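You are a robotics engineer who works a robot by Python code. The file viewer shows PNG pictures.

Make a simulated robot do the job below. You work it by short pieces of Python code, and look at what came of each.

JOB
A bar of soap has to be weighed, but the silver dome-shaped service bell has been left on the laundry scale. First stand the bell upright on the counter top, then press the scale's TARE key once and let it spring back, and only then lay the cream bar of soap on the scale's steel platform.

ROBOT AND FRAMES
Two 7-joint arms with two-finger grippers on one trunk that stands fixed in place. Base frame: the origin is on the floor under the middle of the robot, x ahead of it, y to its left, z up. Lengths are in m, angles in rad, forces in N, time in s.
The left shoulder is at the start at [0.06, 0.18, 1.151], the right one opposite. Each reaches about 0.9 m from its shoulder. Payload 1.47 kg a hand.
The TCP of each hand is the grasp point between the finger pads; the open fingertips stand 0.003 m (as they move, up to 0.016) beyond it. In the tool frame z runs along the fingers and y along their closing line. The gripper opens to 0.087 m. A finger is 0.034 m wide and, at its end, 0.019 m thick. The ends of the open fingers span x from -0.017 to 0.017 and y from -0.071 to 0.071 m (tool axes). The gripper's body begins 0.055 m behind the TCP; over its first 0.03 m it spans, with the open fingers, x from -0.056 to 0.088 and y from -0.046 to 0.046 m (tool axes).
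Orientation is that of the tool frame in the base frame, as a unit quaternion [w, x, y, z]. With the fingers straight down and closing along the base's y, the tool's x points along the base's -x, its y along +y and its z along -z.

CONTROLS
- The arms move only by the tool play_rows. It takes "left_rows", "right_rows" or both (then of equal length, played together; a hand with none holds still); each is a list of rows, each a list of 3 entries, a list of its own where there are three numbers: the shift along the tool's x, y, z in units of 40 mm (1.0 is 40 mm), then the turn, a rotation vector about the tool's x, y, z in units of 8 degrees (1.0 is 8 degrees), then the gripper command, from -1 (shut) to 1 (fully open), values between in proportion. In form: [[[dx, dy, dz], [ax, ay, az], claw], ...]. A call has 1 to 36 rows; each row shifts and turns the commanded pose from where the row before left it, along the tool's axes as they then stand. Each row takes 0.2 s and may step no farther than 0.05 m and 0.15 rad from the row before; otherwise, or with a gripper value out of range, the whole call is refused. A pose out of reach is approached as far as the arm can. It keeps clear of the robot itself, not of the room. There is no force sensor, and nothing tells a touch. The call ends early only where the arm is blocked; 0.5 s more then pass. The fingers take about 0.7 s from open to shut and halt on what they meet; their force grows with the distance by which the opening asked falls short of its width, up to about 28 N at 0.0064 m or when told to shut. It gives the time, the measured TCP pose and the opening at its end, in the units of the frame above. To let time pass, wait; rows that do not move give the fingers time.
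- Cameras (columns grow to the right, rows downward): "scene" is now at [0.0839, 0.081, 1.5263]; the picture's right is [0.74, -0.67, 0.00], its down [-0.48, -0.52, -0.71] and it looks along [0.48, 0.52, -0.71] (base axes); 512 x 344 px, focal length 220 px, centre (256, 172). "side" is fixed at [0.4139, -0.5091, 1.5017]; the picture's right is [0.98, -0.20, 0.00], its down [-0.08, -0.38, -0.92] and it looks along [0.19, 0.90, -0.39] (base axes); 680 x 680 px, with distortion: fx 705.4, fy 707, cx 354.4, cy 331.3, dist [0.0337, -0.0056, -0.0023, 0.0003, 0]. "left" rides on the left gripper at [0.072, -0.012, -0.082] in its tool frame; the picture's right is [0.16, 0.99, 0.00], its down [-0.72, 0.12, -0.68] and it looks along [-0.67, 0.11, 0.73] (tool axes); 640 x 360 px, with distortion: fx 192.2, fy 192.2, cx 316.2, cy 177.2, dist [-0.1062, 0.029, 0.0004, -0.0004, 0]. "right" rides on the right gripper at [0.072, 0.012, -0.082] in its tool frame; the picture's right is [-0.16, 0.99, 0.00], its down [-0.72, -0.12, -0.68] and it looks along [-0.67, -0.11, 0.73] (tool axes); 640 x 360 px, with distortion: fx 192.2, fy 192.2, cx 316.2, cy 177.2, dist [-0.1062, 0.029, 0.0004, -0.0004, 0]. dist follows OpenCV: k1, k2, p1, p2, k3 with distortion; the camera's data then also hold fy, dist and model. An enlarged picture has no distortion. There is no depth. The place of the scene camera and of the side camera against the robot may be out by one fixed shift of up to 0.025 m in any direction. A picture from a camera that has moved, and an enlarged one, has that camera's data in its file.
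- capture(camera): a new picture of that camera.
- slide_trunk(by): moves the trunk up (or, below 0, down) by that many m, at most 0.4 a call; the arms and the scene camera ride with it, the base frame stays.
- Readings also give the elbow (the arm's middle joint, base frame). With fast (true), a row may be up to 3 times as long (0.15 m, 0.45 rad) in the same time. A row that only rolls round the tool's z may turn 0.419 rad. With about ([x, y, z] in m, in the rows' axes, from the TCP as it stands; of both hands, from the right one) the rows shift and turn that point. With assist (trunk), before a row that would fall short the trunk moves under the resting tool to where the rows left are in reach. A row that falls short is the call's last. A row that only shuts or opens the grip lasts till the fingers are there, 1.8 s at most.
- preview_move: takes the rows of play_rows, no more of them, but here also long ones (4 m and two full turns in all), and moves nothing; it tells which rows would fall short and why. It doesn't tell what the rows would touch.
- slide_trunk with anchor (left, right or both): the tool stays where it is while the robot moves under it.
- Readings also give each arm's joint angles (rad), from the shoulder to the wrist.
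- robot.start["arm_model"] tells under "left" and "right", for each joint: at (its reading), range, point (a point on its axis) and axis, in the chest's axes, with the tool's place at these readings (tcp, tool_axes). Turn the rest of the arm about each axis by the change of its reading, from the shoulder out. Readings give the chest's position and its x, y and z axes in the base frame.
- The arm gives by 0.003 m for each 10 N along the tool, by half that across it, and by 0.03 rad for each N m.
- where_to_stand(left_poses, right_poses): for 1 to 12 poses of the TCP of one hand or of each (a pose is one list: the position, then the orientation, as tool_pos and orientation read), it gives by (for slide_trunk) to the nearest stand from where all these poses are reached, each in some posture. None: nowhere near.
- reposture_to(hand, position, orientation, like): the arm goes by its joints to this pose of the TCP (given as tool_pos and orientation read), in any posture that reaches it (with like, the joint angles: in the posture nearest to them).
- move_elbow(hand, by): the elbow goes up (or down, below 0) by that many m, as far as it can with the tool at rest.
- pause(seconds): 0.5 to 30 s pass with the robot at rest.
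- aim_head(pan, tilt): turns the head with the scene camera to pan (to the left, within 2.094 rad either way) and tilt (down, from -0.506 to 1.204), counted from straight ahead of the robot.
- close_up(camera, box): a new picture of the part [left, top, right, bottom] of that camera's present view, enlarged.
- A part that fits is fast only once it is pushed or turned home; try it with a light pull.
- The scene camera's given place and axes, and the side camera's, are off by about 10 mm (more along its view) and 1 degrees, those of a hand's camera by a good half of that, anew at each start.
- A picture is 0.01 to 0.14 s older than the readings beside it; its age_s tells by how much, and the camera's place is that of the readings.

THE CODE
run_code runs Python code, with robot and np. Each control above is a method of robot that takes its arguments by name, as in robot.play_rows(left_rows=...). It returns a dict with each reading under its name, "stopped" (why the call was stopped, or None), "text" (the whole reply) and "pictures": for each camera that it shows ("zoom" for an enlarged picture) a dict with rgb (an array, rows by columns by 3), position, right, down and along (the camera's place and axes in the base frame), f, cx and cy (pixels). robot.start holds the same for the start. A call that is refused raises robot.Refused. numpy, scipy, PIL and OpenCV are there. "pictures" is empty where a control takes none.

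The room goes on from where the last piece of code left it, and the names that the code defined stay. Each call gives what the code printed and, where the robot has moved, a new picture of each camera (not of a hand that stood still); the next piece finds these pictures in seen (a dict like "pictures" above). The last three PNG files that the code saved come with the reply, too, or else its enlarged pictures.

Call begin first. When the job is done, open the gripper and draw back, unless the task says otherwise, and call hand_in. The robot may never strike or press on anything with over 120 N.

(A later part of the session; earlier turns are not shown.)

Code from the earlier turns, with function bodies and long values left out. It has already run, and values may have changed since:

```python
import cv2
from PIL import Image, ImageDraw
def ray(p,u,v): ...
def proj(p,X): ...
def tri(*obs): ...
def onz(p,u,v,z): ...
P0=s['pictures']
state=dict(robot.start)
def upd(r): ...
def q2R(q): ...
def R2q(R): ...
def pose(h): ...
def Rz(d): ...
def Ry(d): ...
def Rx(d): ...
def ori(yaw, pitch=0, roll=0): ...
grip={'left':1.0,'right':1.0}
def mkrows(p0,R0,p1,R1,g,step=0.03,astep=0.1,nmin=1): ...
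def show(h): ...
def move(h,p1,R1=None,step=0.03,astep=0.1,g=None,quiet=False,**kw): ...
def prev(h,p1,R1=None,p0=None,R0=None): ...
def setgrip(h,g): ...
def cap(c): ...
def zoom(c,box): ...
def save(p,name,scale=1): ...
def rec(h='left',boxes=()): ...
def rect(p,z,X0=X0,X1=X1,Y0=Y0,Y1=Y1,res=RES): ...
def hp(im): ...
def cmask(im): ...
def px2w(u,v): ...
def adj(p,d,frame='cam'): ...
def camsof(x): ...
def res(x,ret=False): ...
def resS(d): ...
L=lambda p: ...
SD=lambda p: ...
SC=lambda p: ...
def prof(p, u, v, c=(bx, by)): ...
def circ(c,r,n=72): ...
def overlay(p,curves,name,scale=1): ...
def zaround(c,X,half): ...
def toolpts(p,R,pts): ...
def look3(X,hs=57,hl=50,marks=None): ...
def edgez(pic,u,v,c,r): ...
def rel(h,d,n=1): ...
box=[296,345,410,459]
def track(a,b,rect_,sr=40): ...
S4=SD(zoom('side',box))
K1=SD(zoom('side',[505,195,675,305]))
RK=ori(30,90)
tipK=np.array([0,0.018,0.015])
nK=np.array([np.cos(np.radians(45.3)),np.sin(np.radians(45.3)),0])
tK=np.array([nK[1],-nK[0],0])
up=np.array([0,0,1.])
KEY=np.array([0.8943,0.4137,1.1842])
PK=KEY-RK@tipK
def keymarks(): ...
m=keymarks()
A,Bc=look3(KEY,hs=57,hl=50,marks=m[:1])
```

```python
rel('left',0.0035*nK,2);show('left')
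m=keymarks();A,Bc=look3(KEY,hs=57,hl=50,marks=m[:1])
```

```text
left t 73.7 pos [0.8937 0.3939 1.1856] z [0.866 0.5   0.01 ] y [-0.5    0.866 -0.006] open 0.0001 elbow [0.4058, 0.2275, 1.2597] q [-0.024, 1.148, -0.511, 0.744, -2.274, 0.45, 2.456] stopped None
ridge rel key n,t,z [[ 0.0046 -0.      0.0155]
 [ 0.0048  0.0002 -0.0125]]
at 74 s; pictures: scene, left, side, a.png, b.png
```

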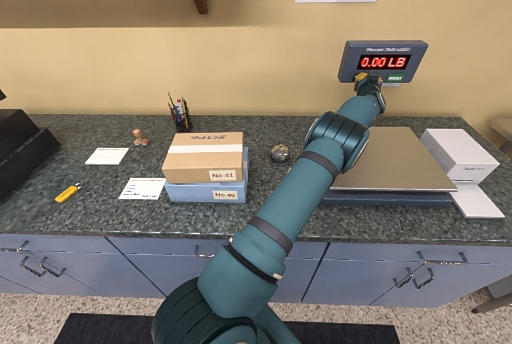

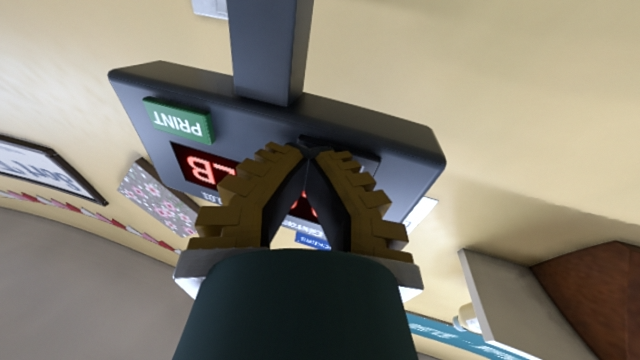

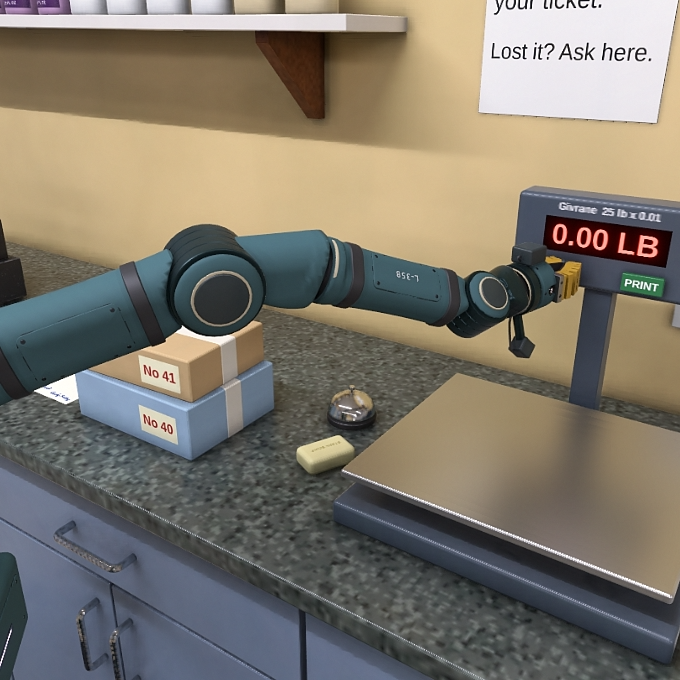

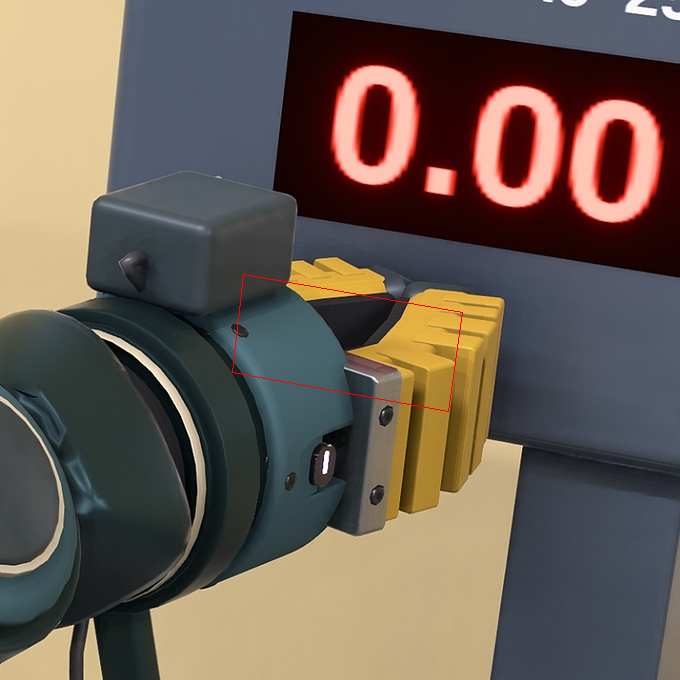

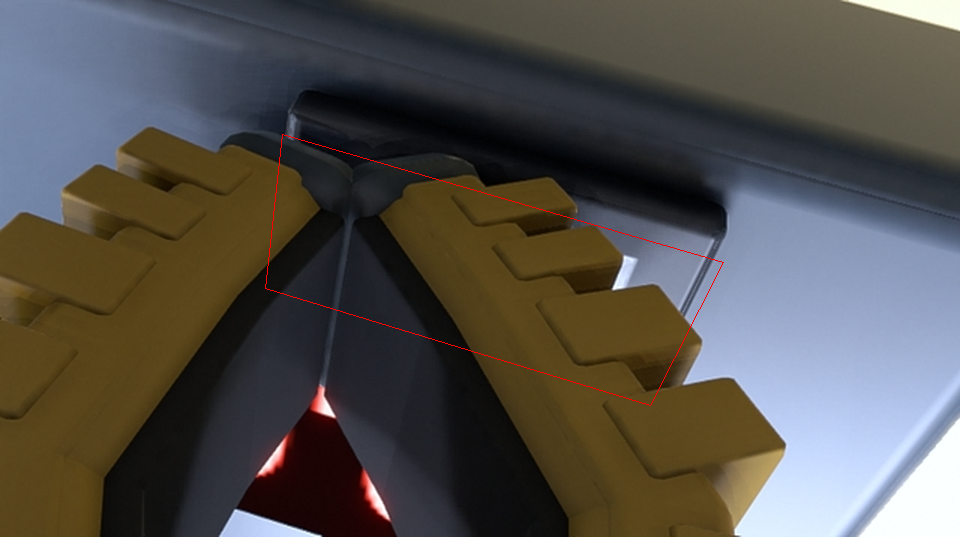

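```python
rel('left',-0.07*nK,7);show('left')
move('left',[0.74,0.35,1.184],ori(30,60))
move('left',[0.60,0.40,1.13],ori(21,0));upd(robot.pause(seconds=0.5))
K3=SD(zoom('side',[505,195,675,305]))
print('TARE shift',track(K1,K3,(125,365,295,470),15),'PRINT shift',track(K1,K3,(455,425,650,535),15))
overlay(K3,[],'a.png')
```

```text
left t 76.0 pos [0.8491 0.3472 1.1853] z [0.867 0.498 0.009] y [-0.498  0.867 -0.004] open 0.0001 elbow [0.3779, 0.2077, 1.3274] q [-0.162, 0.976, -0.489, 1.166, -2.45, 0.665, 2.62] stopped None
left t 77.6 pos [0.7377 0.3507 1.1835] z [ 0.749  0.434 -0.502] y [-0.5    0.866  0.002] open 0.0001 elbow [0.2981, 0.2014, 1.4275] q [-0.414, 0.67, -0.731, 1.539, -1.562, 0.253, 1.81] stopped None
  err [-0.0023  0.0007 -0.0005] [0.03 0.14 0.02]
left t 80.2 pos [0.5996 0.3978 1.131 ] z [-0.004 -0.003 -1.   ] y [-0.358  0.934 -0.001] open 0.0001 elbow [0.2779, 0.3328, 1.4021] q [0.269, 0.56, 0.005, 1.276, -0.36, 1.236, 0.208] stopped None
  err [-0.0004 -0.0022  0.001 ] [-0.15  0.2  -0.02]
TARE shift (0, 0, 1.0) PRINT shift (0, 0, 1.0)
at 81 s; pictures: scene, left, side, a.png
```

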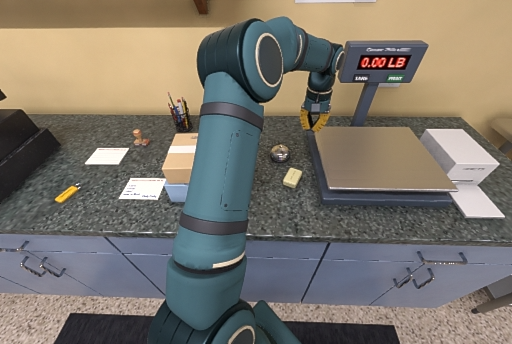

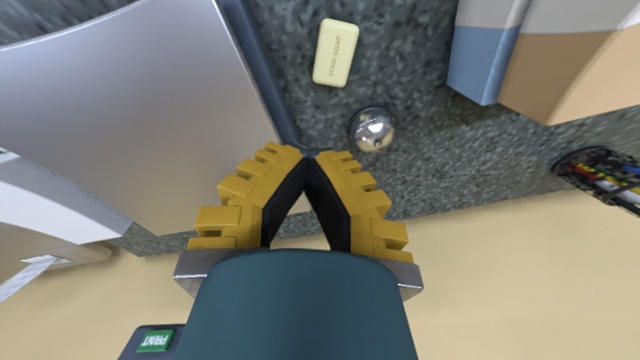

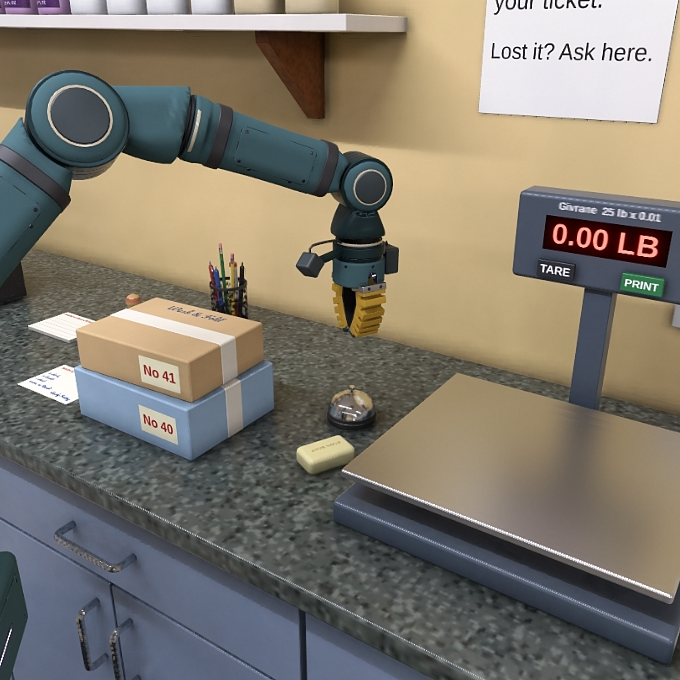

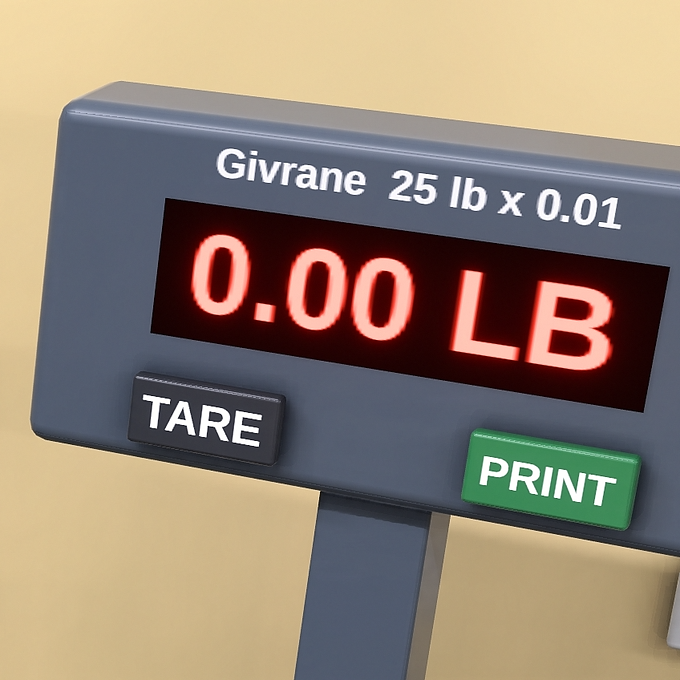

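```python
move('left',[0.555,0.412,1.04],ori(21,0));setgrip('left',0.75);upd(robot.pause(seconds=0.5));show('left')
SOAP=np.array([0.5554,0.412,0.926])
A=zaround('side',SOAP,57);Bc=zaround('left',SOAP,55)
T=rect(Bc,0.921,0.495,0.615,0.352,0.472,0.0002)
f=T.astype(int);m=((f[...,1]>150)&(f[...,1]-f[...,2]>20)&(f[...,1]>=f[...,0]-8)).astype('u1')
cs,_=cv2.findContours(m,cv2.RETR_EXTERNAL,cv2.CHAIN_APPROX_NONE);c=max(cs,key=cv2.contourArea);(cu,cv_),(w,h),ang=cv2.minAreaRect(c)
print('centre',0.495+cu*0.0002,0.472-cv_*0.0002,'size',w*0.0002,h*0.0002,'ang',-ang)
cv2.polylines(T,[cv2.boxPoints(((cu,cv_),(w,h),ang)).astype(int)],True,(255,0,0),1)
Image.fromarray(T).save('c.png');overlay(A,[],'a.png');overlay(Bc,[],'b.png')
```

```text
left t 81.9 pos [0.5529 0.4089 1.0417] z [-0.002 -0.    -1.   ] y [-0.358  0.934  0.   ] open 0.0001 elbow [0.2652, 0.3514, 1.3996] q [0.339, 0.539, -0.033, 1.559, -0.382, 0.951, 0.209] stopped None
  err [-0.0021 -0.0031  0.0017] [-0.02  0.11 -0.02]
left t 82.8 pos [0.5529 0.409  1.0415] z [ 0.001  0.004 -1.   ] y [-0.358  0.934  0.004] open 0.0769 elbow [0.2659, 0.3508, 1.4007] q [0.337, 0.536, -0.035, 1.566, -0.387, 0.941, 0.215] stopped None
left t 83.3 pos [0.5529 0.409  1.0414] z [ 0.001  0.004 -1.   ] y [-0.358  0.934  0.004] open 0.0769 elbow [0.2659, 0.3508, 1.4007] q [0.337, 0.536, -0.035, 1.566, -0.387, 0.942, 0.215] stopped None
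centre 0.55335693359375 0.4106085021972656 size 0.04987455749511719 0.08330993041992188 ang -70.20112609863281
at 83 s; pictures: scene, left, side, c.png, a.png, b.png
```

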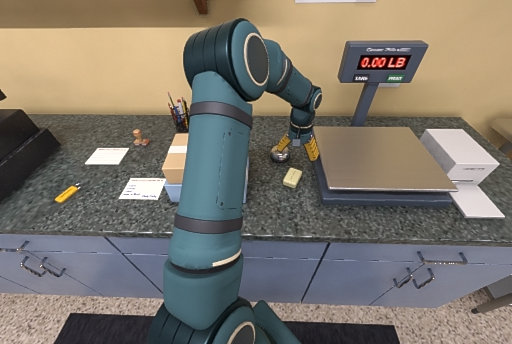

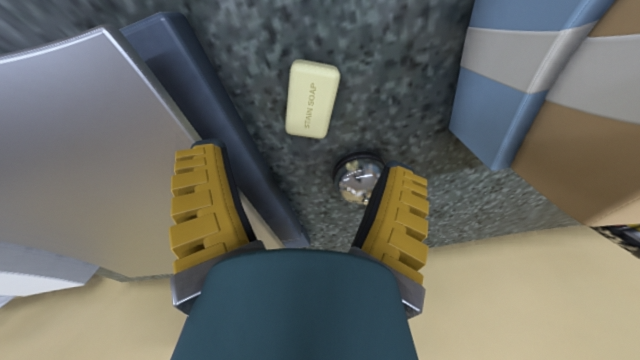

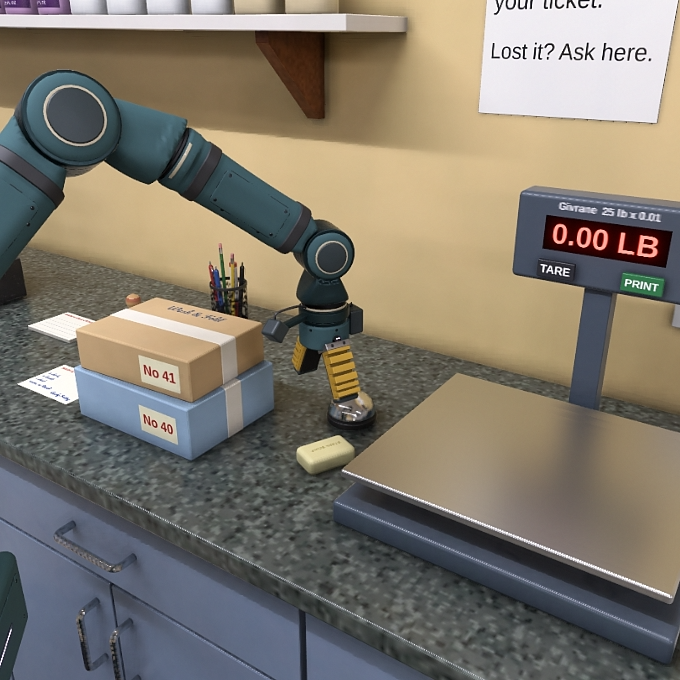

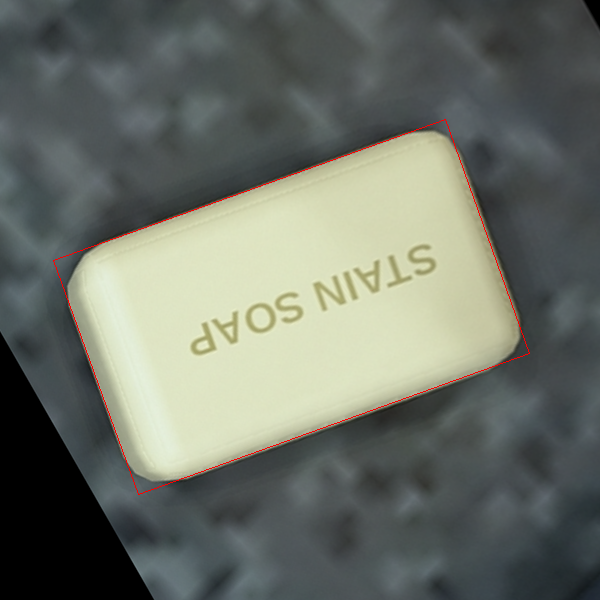

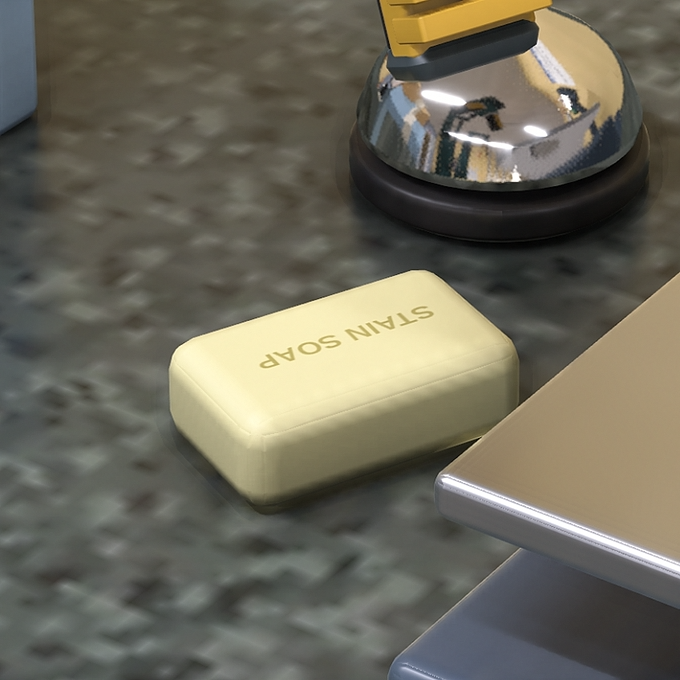

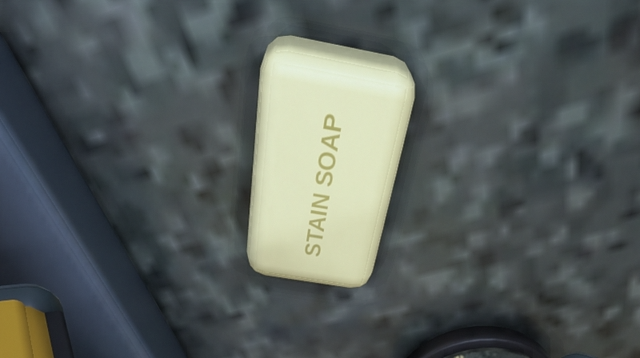

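```python
RS=ori(20,0)
move('left',[0.555,0.4113,0.96],RS,step=0.015);upd(robot.pause(seconds=0.5))
move('left',[0.555,0.4113,0.923],RS,step=0.008);upd(robot.pause(seconds=0.5));show('left')
A,Bc=look3(SOAP,hs=57,hl=80)
```

```text
left t 84.9 pos [0.5557 0.4126 0.9596] z [-0.002 -0.    -1.   ] y [-0.35   0.937  0.   ] open 0.0769 elbow [0.2954, 0.3585, 1.3637] q [0.375, 0.675, -0.058, 1.571, -0.401, 0.796, 0.209] stopped None
  err [ 0.0007  0.0013 -0.0004] [-0.02  0.11  0.51]
left t 86.8 pos [0.5573 0.4136 0.9204] z [ 0.001 -0.008 -1.   ] y [-0.333  0.943 -0.008] open 0.0769 elbow [0.3129, 0.365, 1.3405] q [0.4, 0.745, -0.061, 1.559, -0.407, 0.728, 0.19] stopped None
  err [ 0.0023  0.0023 -0.0026] [-0.45 -0.08 -0.55]
left t 87.3 pos [0.5573 0.4138 0.9203] z [ 0.001 -0.008 -1.   ] y [-0.333  0.943 -0.008] open 0.0769 elbow [0.3129, 0.365, 1.3405] q [0.4, 0.745, -0.061, 1.559, -0.407, 0.728, 0.19] stopped None
at 87 s; pictures: scene, left, side, a.png, b.png
```

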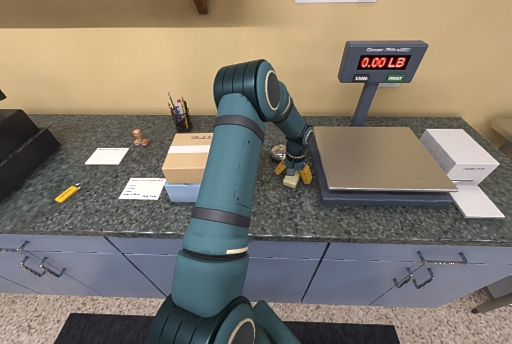

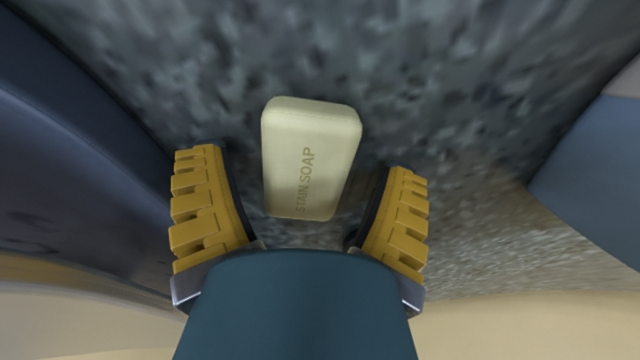

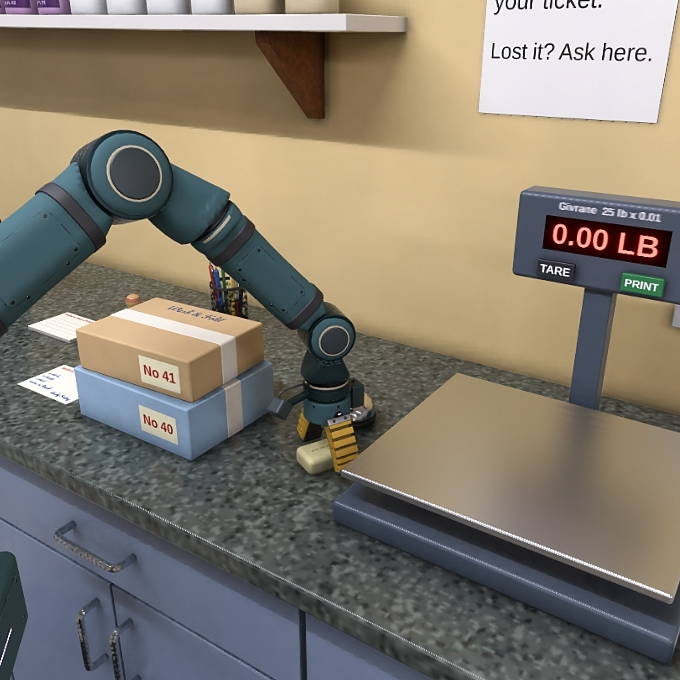

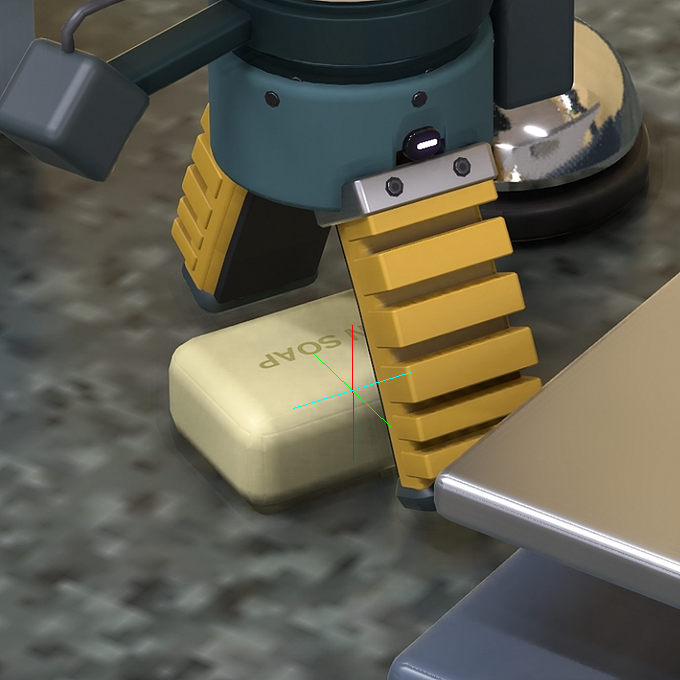

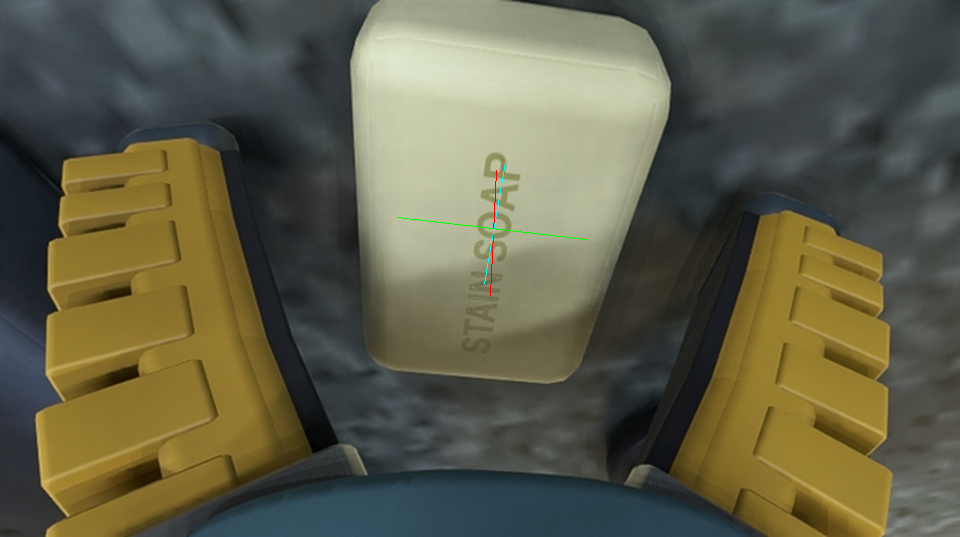

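```python
r=upd(robot.play_rows(left_rows=[[[0,0,0],[0,0,0],g] for g in (0.55,0.4,0.25,0.12,0.0,-0.12,-0.12,-0.12,-0.12)]));grip['left']=-0.12
upd(robot.pause(seconds=0.5));show('left');zg=state['left_tool_pos'][2]
G0=L(zoom('left',[200,70,420,230]))
rel('left',[0,0,0.03],5);show('left')
G1=L(zoom('left',[200,70,420,230]))
A,Bc=look3(SOAP+np.array([0,0,0.03]),hs=57,hl=80,marks=[])
```

```text
left t 89.9 pos [0.5574 0.4138 0.9205] z [ 0.001 -0.006 -1.   ] y [-0.333  0.943 -0.006] open 0.0481 elbow [0.3129, 0.365, 1.3405] q [0.398, 0.745, -0.061, 1.559, -0.407, 0.728, 0.192] stopped None
left t 91.7 pos [0.558  0.4128 0.951 ] z [ 0.001 -0.008 -1.   ] y [-0.333  0.943 -0.008] open 0.0481 elbow [0.3021, 0.36, 1.358] q [0.382, 0.691, -0.056, 1.566, -0.396, 0.778, 0.187] stopped None
at 92 s; pictures: scene, left, side, a.png, b.png
```

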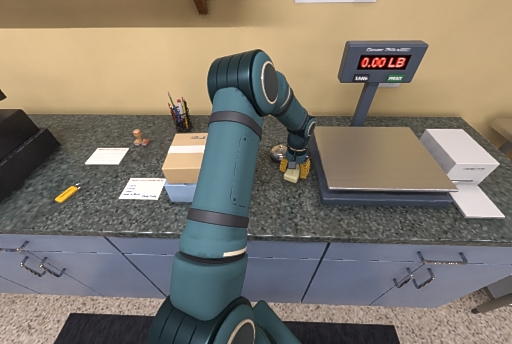

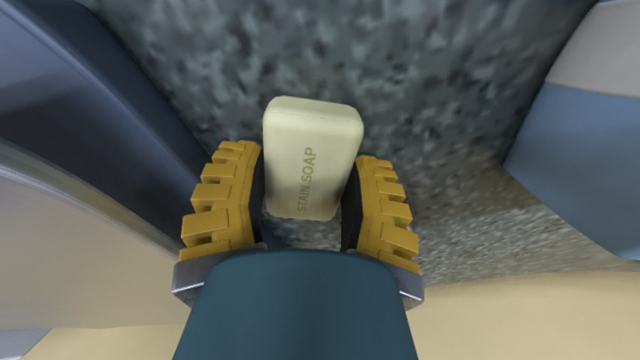

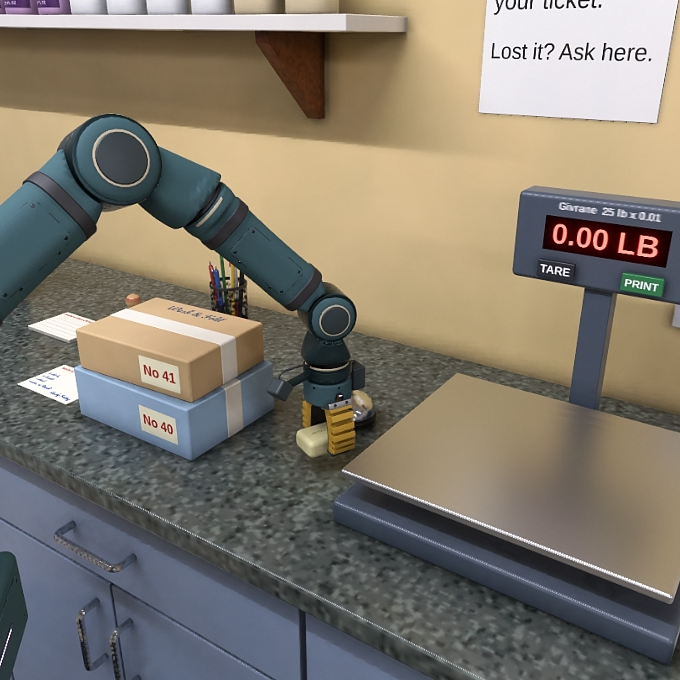

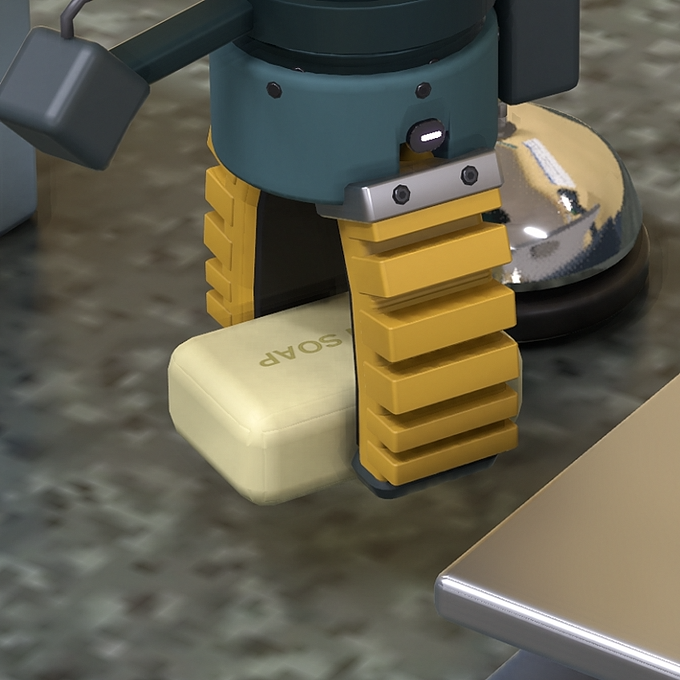

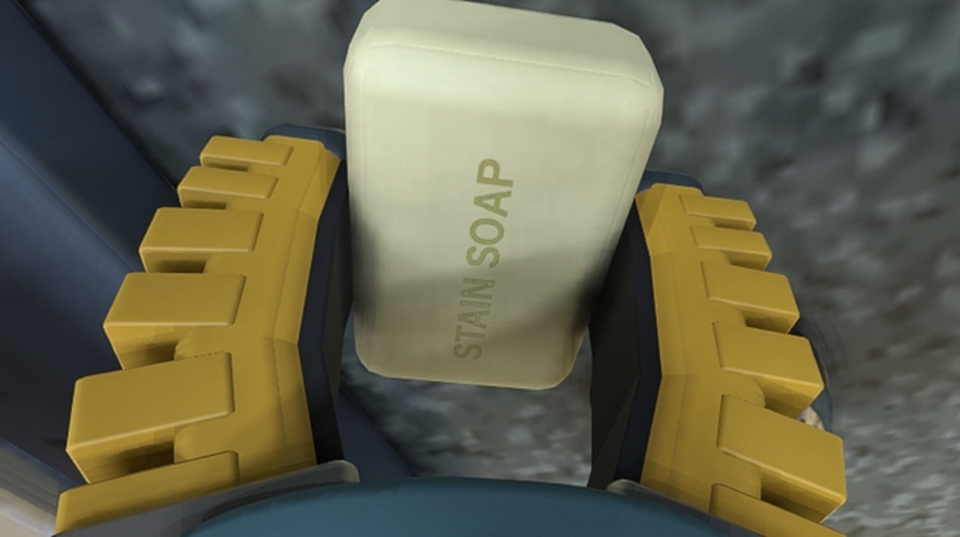

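```python
print('FR',onz(SC(P0['scene']),458,190,0.984),'BR',onz(SC(P0['scene']),409,127,0.984))
PS=np.array([0.725,0.262])
move('left',[0.556,0.412,1.06],RS,step=0.015)
prev('left',[*PS,1.06],RS)
move('left',[*PS,1.06],RS,step=0.02)
move('left',[*PS,1.021],RS,step=0.008);upd(robot.pause(seconds=0.5));show('left')
A,Bc=look3([*PS,1.0],hs=57,hl=80,marks=[])
```

```text
FR [ 0.8302 -0.0133  0.984 ] BR [1.0737 0.2267 0.984 ]
left t 93.8 pos [0.5542 0.411  1.0606] z [-0.003  0.004 -1.   ] y [-0.343  0.939  0.004] open 0.0481 elbow [0.261, 0.35, 1.4052] q [0.34, 0.517, -0.016, 1.541, -0.389, 0.997, 0.195] stopped None
  err [-0.0018 -0.001   0.0006] [0.21 0.15 0.04]
every row is in reach
left t 96.6 pos [0.7216 0.2648 1.0584] z [ 0.005  0.005 -1.   ] y [-0.344  0.939  0.003] open 0.0481 elbow [0.3853, 0.2586, 1.2972] q [0.07, 1.002, 0.005, 0.805, -0.37, 1.321, 0.374] stopped None
  err [-0.0034  0.0028 -0.0016] [ 0.29 -0.3   0.15]
left t 98.0 pos [0.7289 0.2599 1.0212] z [-0.002 -0.002 -1.   ] y [-0.344  0.939 -0.002] open 0.0481 elbow [0.3973, 0.2562, 1.2768] q [0.084, 1.068, 0.003, 0.778, -0.365, 1.285, 0.372] stopped None
  err [ 0.0039 -0.0021  0.0002] [-0.13  0.09  0.15]
left t 98.5 pos [0.7287 0.2601 1.0216] z [-0.002 -0.002 -1.   ] y [-0.344  0.939 -0.002] open 0.0481 elbow [0.3973, 0.2562, 1.2768] q [0.084, 1.068, 0.003, 0.778, -0.365, 1.285, 0.372] stopped None
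at 99 s; pictures: scene, left, side, a.png, b.png
```

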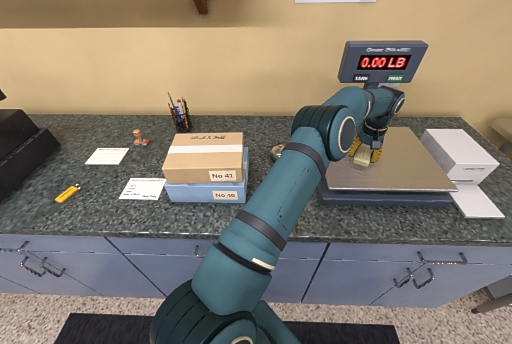

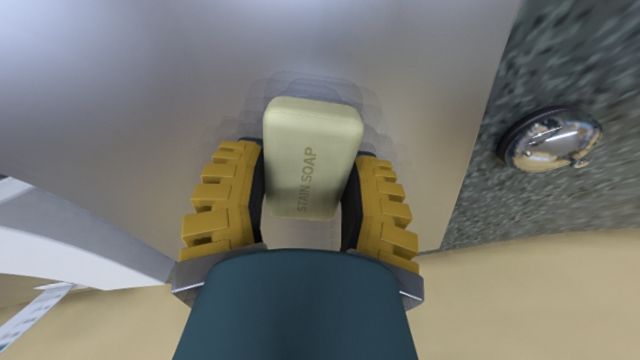

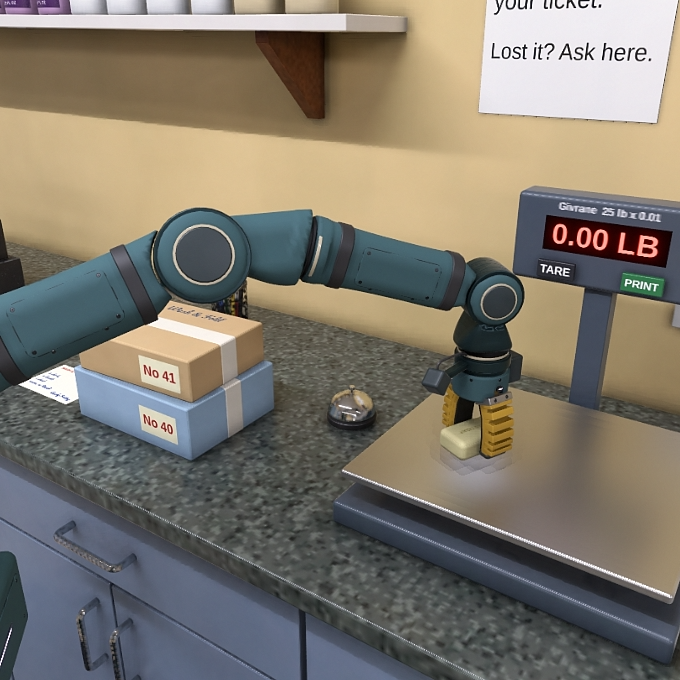

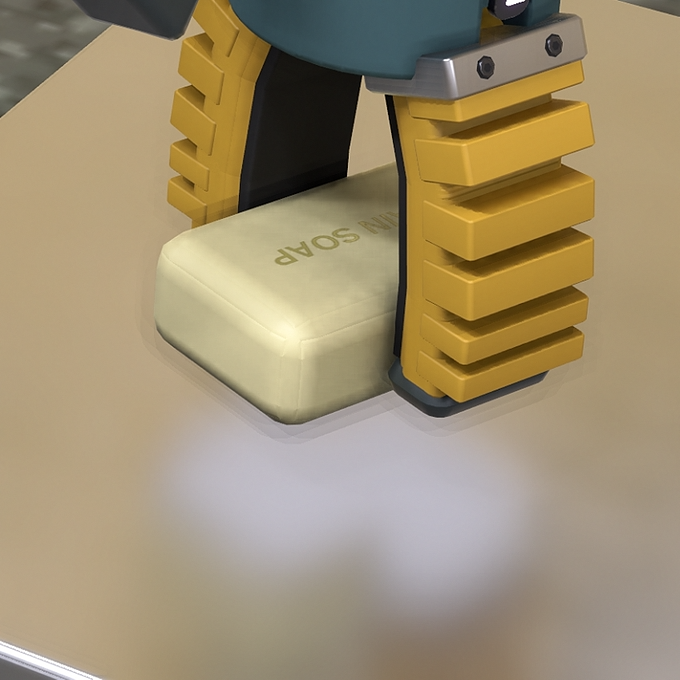

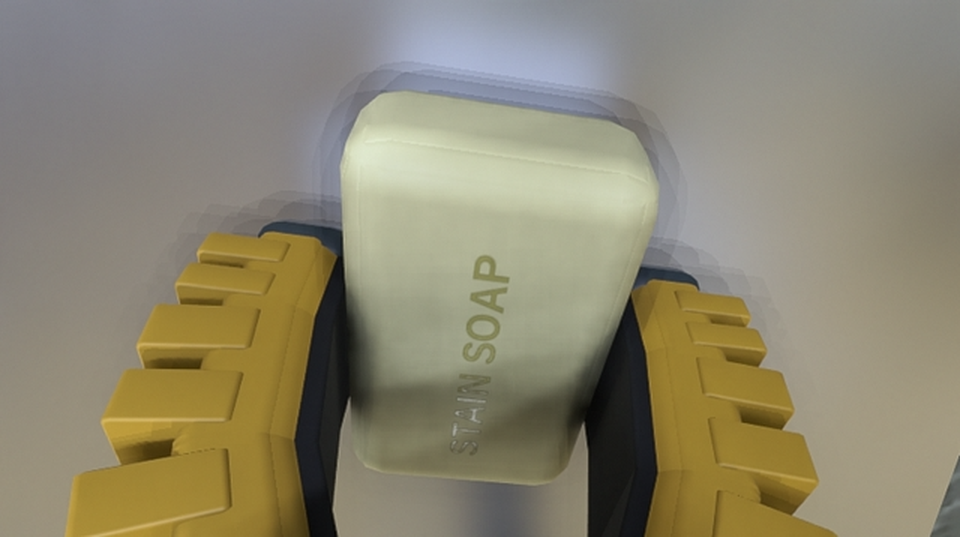

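```python
dbox=[540,205,675,275]
def digits():
    a=zoom('side',dbox)['rgb'].astype(int);return (a[...,0]>200)&(a[...,1]>130)&(a[...,0]-a[...,2]>35)&(a[...,1]-a[...,2]<30)
D0=digits()
for dz in (0.010,0.002,0.002,0.002,0.002,0.002):
    rel('left',[0,0,-dz],3 if dz>0.005 else 1);d=int((digits()^D0).sum());print(state['left_tool_pos'],d,int(D0.sum()))
    if d>1200:break
A,Bc=look3([*PS,1.0],hs=57,hl=80,marks=[])
```

```text
[0.7282, 0.2622, 1.0139] 96 21218
[0.7284, 0.2582, 1.0096] 85 21218
[0.7275, 0.2581, 1.0085] 91 21218
[0.7274, 0.2601, 1.0059] 3615 21218
at 103 s; pictures: scene, left, side, a.png, b.png
```

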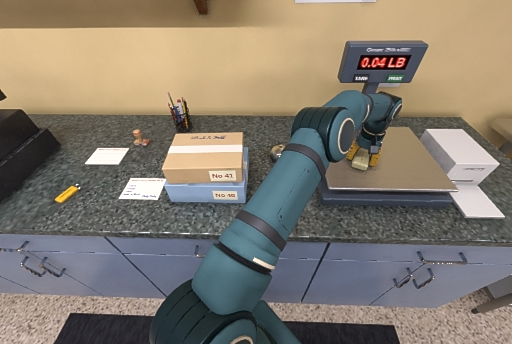

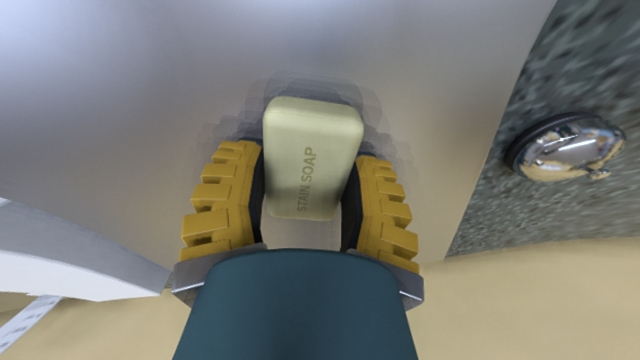

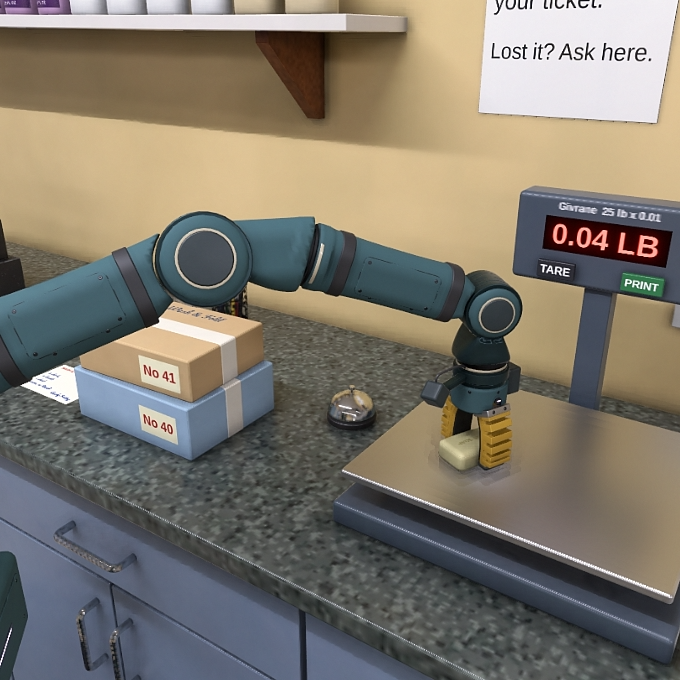

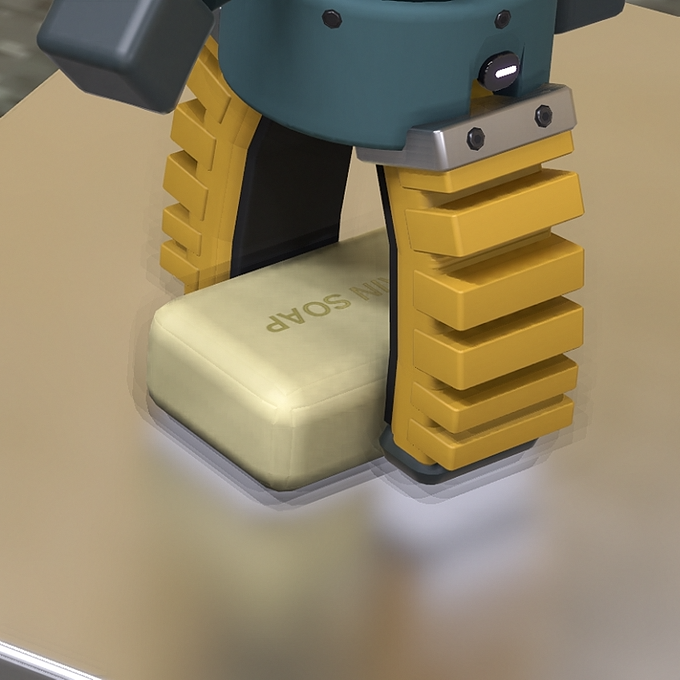

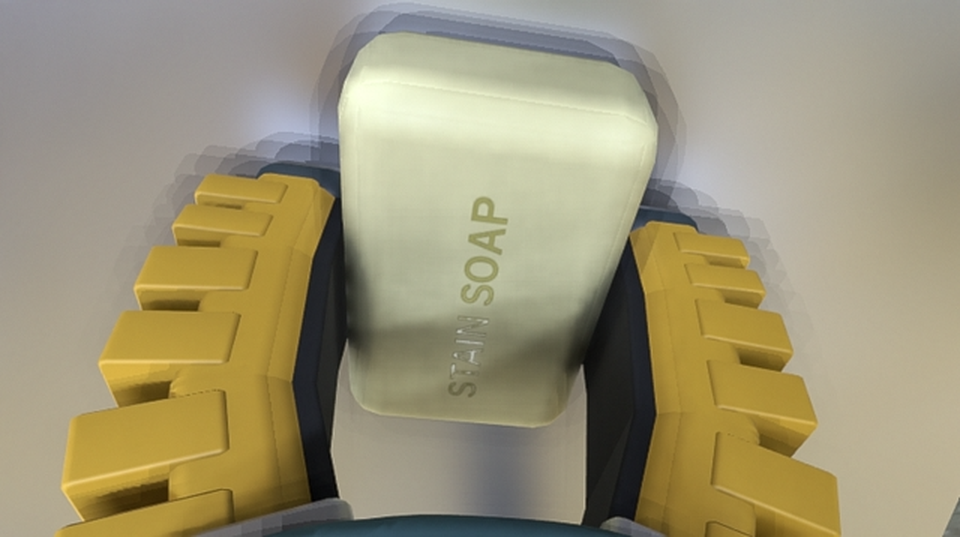

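```python
rel('left',[0,0,-0.001],1)
r=upd(robot.play_rows(left_rows=[[[0,0,0],[0,0,0],g] for g in (0.0,0.1,0.2,0.35,0.5,0.7,0.7,0.7)]));grip['left']=0.7
upd(robot.pause(seconds=0.5));show('left')
assert state['left_opening']>0.068
rel('left',[0,0,0.04],5)
move('left',[0.66,0.27,1.12],RS,g=1.0)
move('left',[0.42,0.30,1.22],RS)
upd(robot.pause(seconds=2));show('left')
F1=zoom('side',[300,190,680,570]);F2=zoom('scene',[250,30,470,210]);F3=zoom('side',box)
print('bell shift',track(S4,F3,(230,330,440,490),20))
```

```text
left t 107.1 pos [0.7274 0.2608 1.0057] z [ 0.001 -0.004 -1.   ] y [-0.344  0.939 -0.004] open 0.0744 elbow [0.3963, 0.2559, 1.2728] q [0.091, 1.08, 0.002, 0.805, -0.365, 1.244, 0.375] stopped None
left t 110.3 pos [0.6608 0.2713 1.1191] z [-0.002  0.002 -1.   ] y [-0.343  0.939  0.002] open 0.0871 elbow [0.3295, 0.281, 1.3757] q [0.063, 0.724, 0.028, 1.148, -0.387, 1.274, 0.424] stopped None
  err [ 0.0008  0.0013 -0.0009] [0.09 0.13 0.04]
left t 112.5 pos [0.4191 0.2987 1.221 ] z [ 0.002  0.    -1.   ] y [-0.343  0.939 -0.   ] open 0.0871 elbow [0.0907, 0.306, 1.4931] q [0.066, -0.019, 0.009, 1.932, -0.375, 1.23, 0.421] stopped None
  err [-0.0009 -0.0013  0.001 ] [ 0.02 -0.11  0.04]
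left t 114.5 pos [0.4196 0.2987 1.2214] z [-0.002  0.002 -1.   ] y [-0.343  0.939  0.002] open 0.0871 elbow [0.0932, 0.3021, 1.4899] q [0.066, -0.016, 0.01, 1.929, -0.374, 1.234, 0.419] stopped None
bell shift (0, 0, 0.96)
at 114 s; pictures: scene, left, side, 251_zoom.png, 252_zoom.png, 253_zoom.png
```

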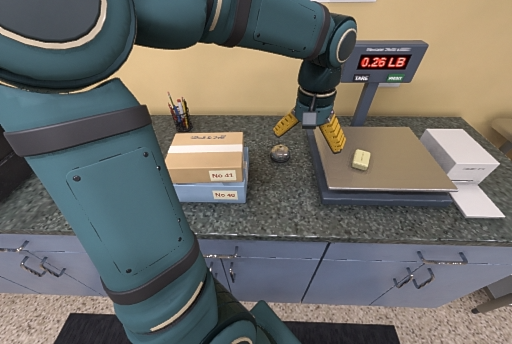

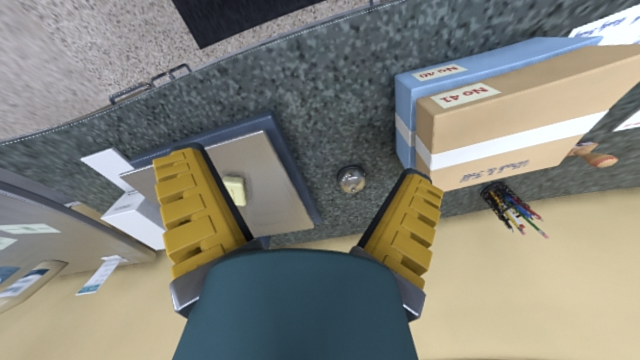

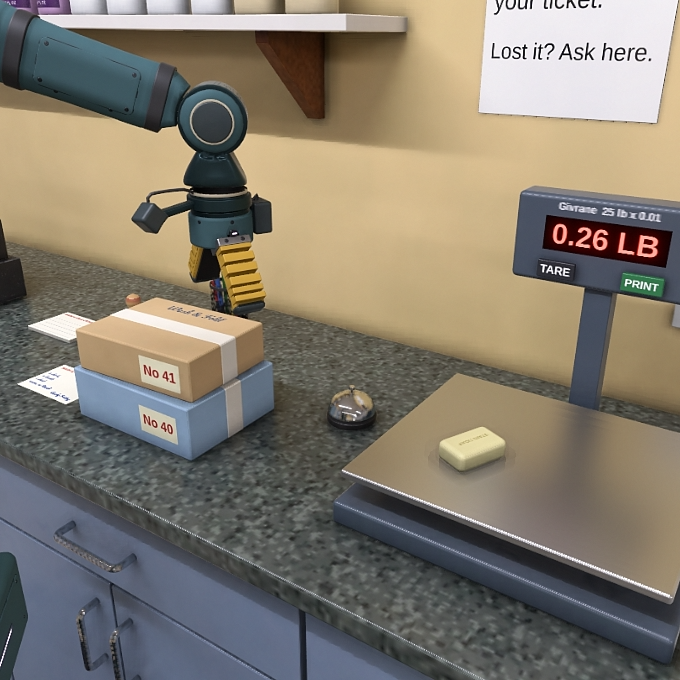

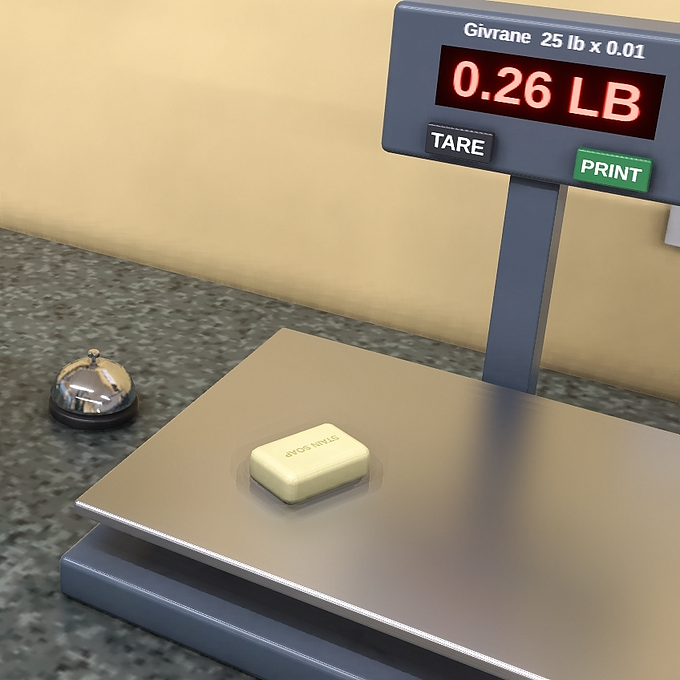

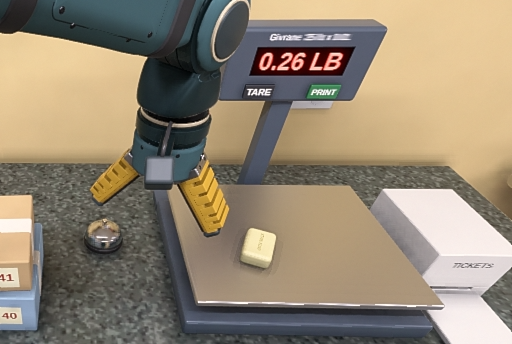

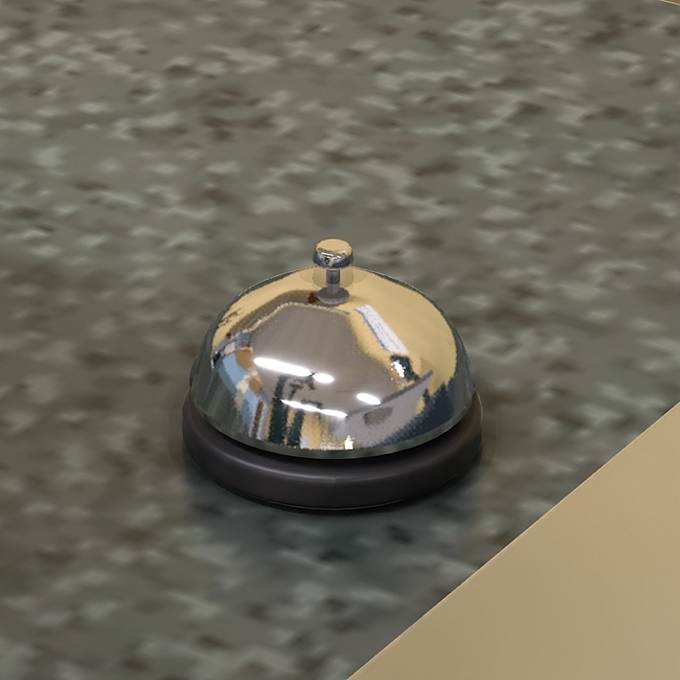

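Request:
hand_in()

```text
Handed in.
```

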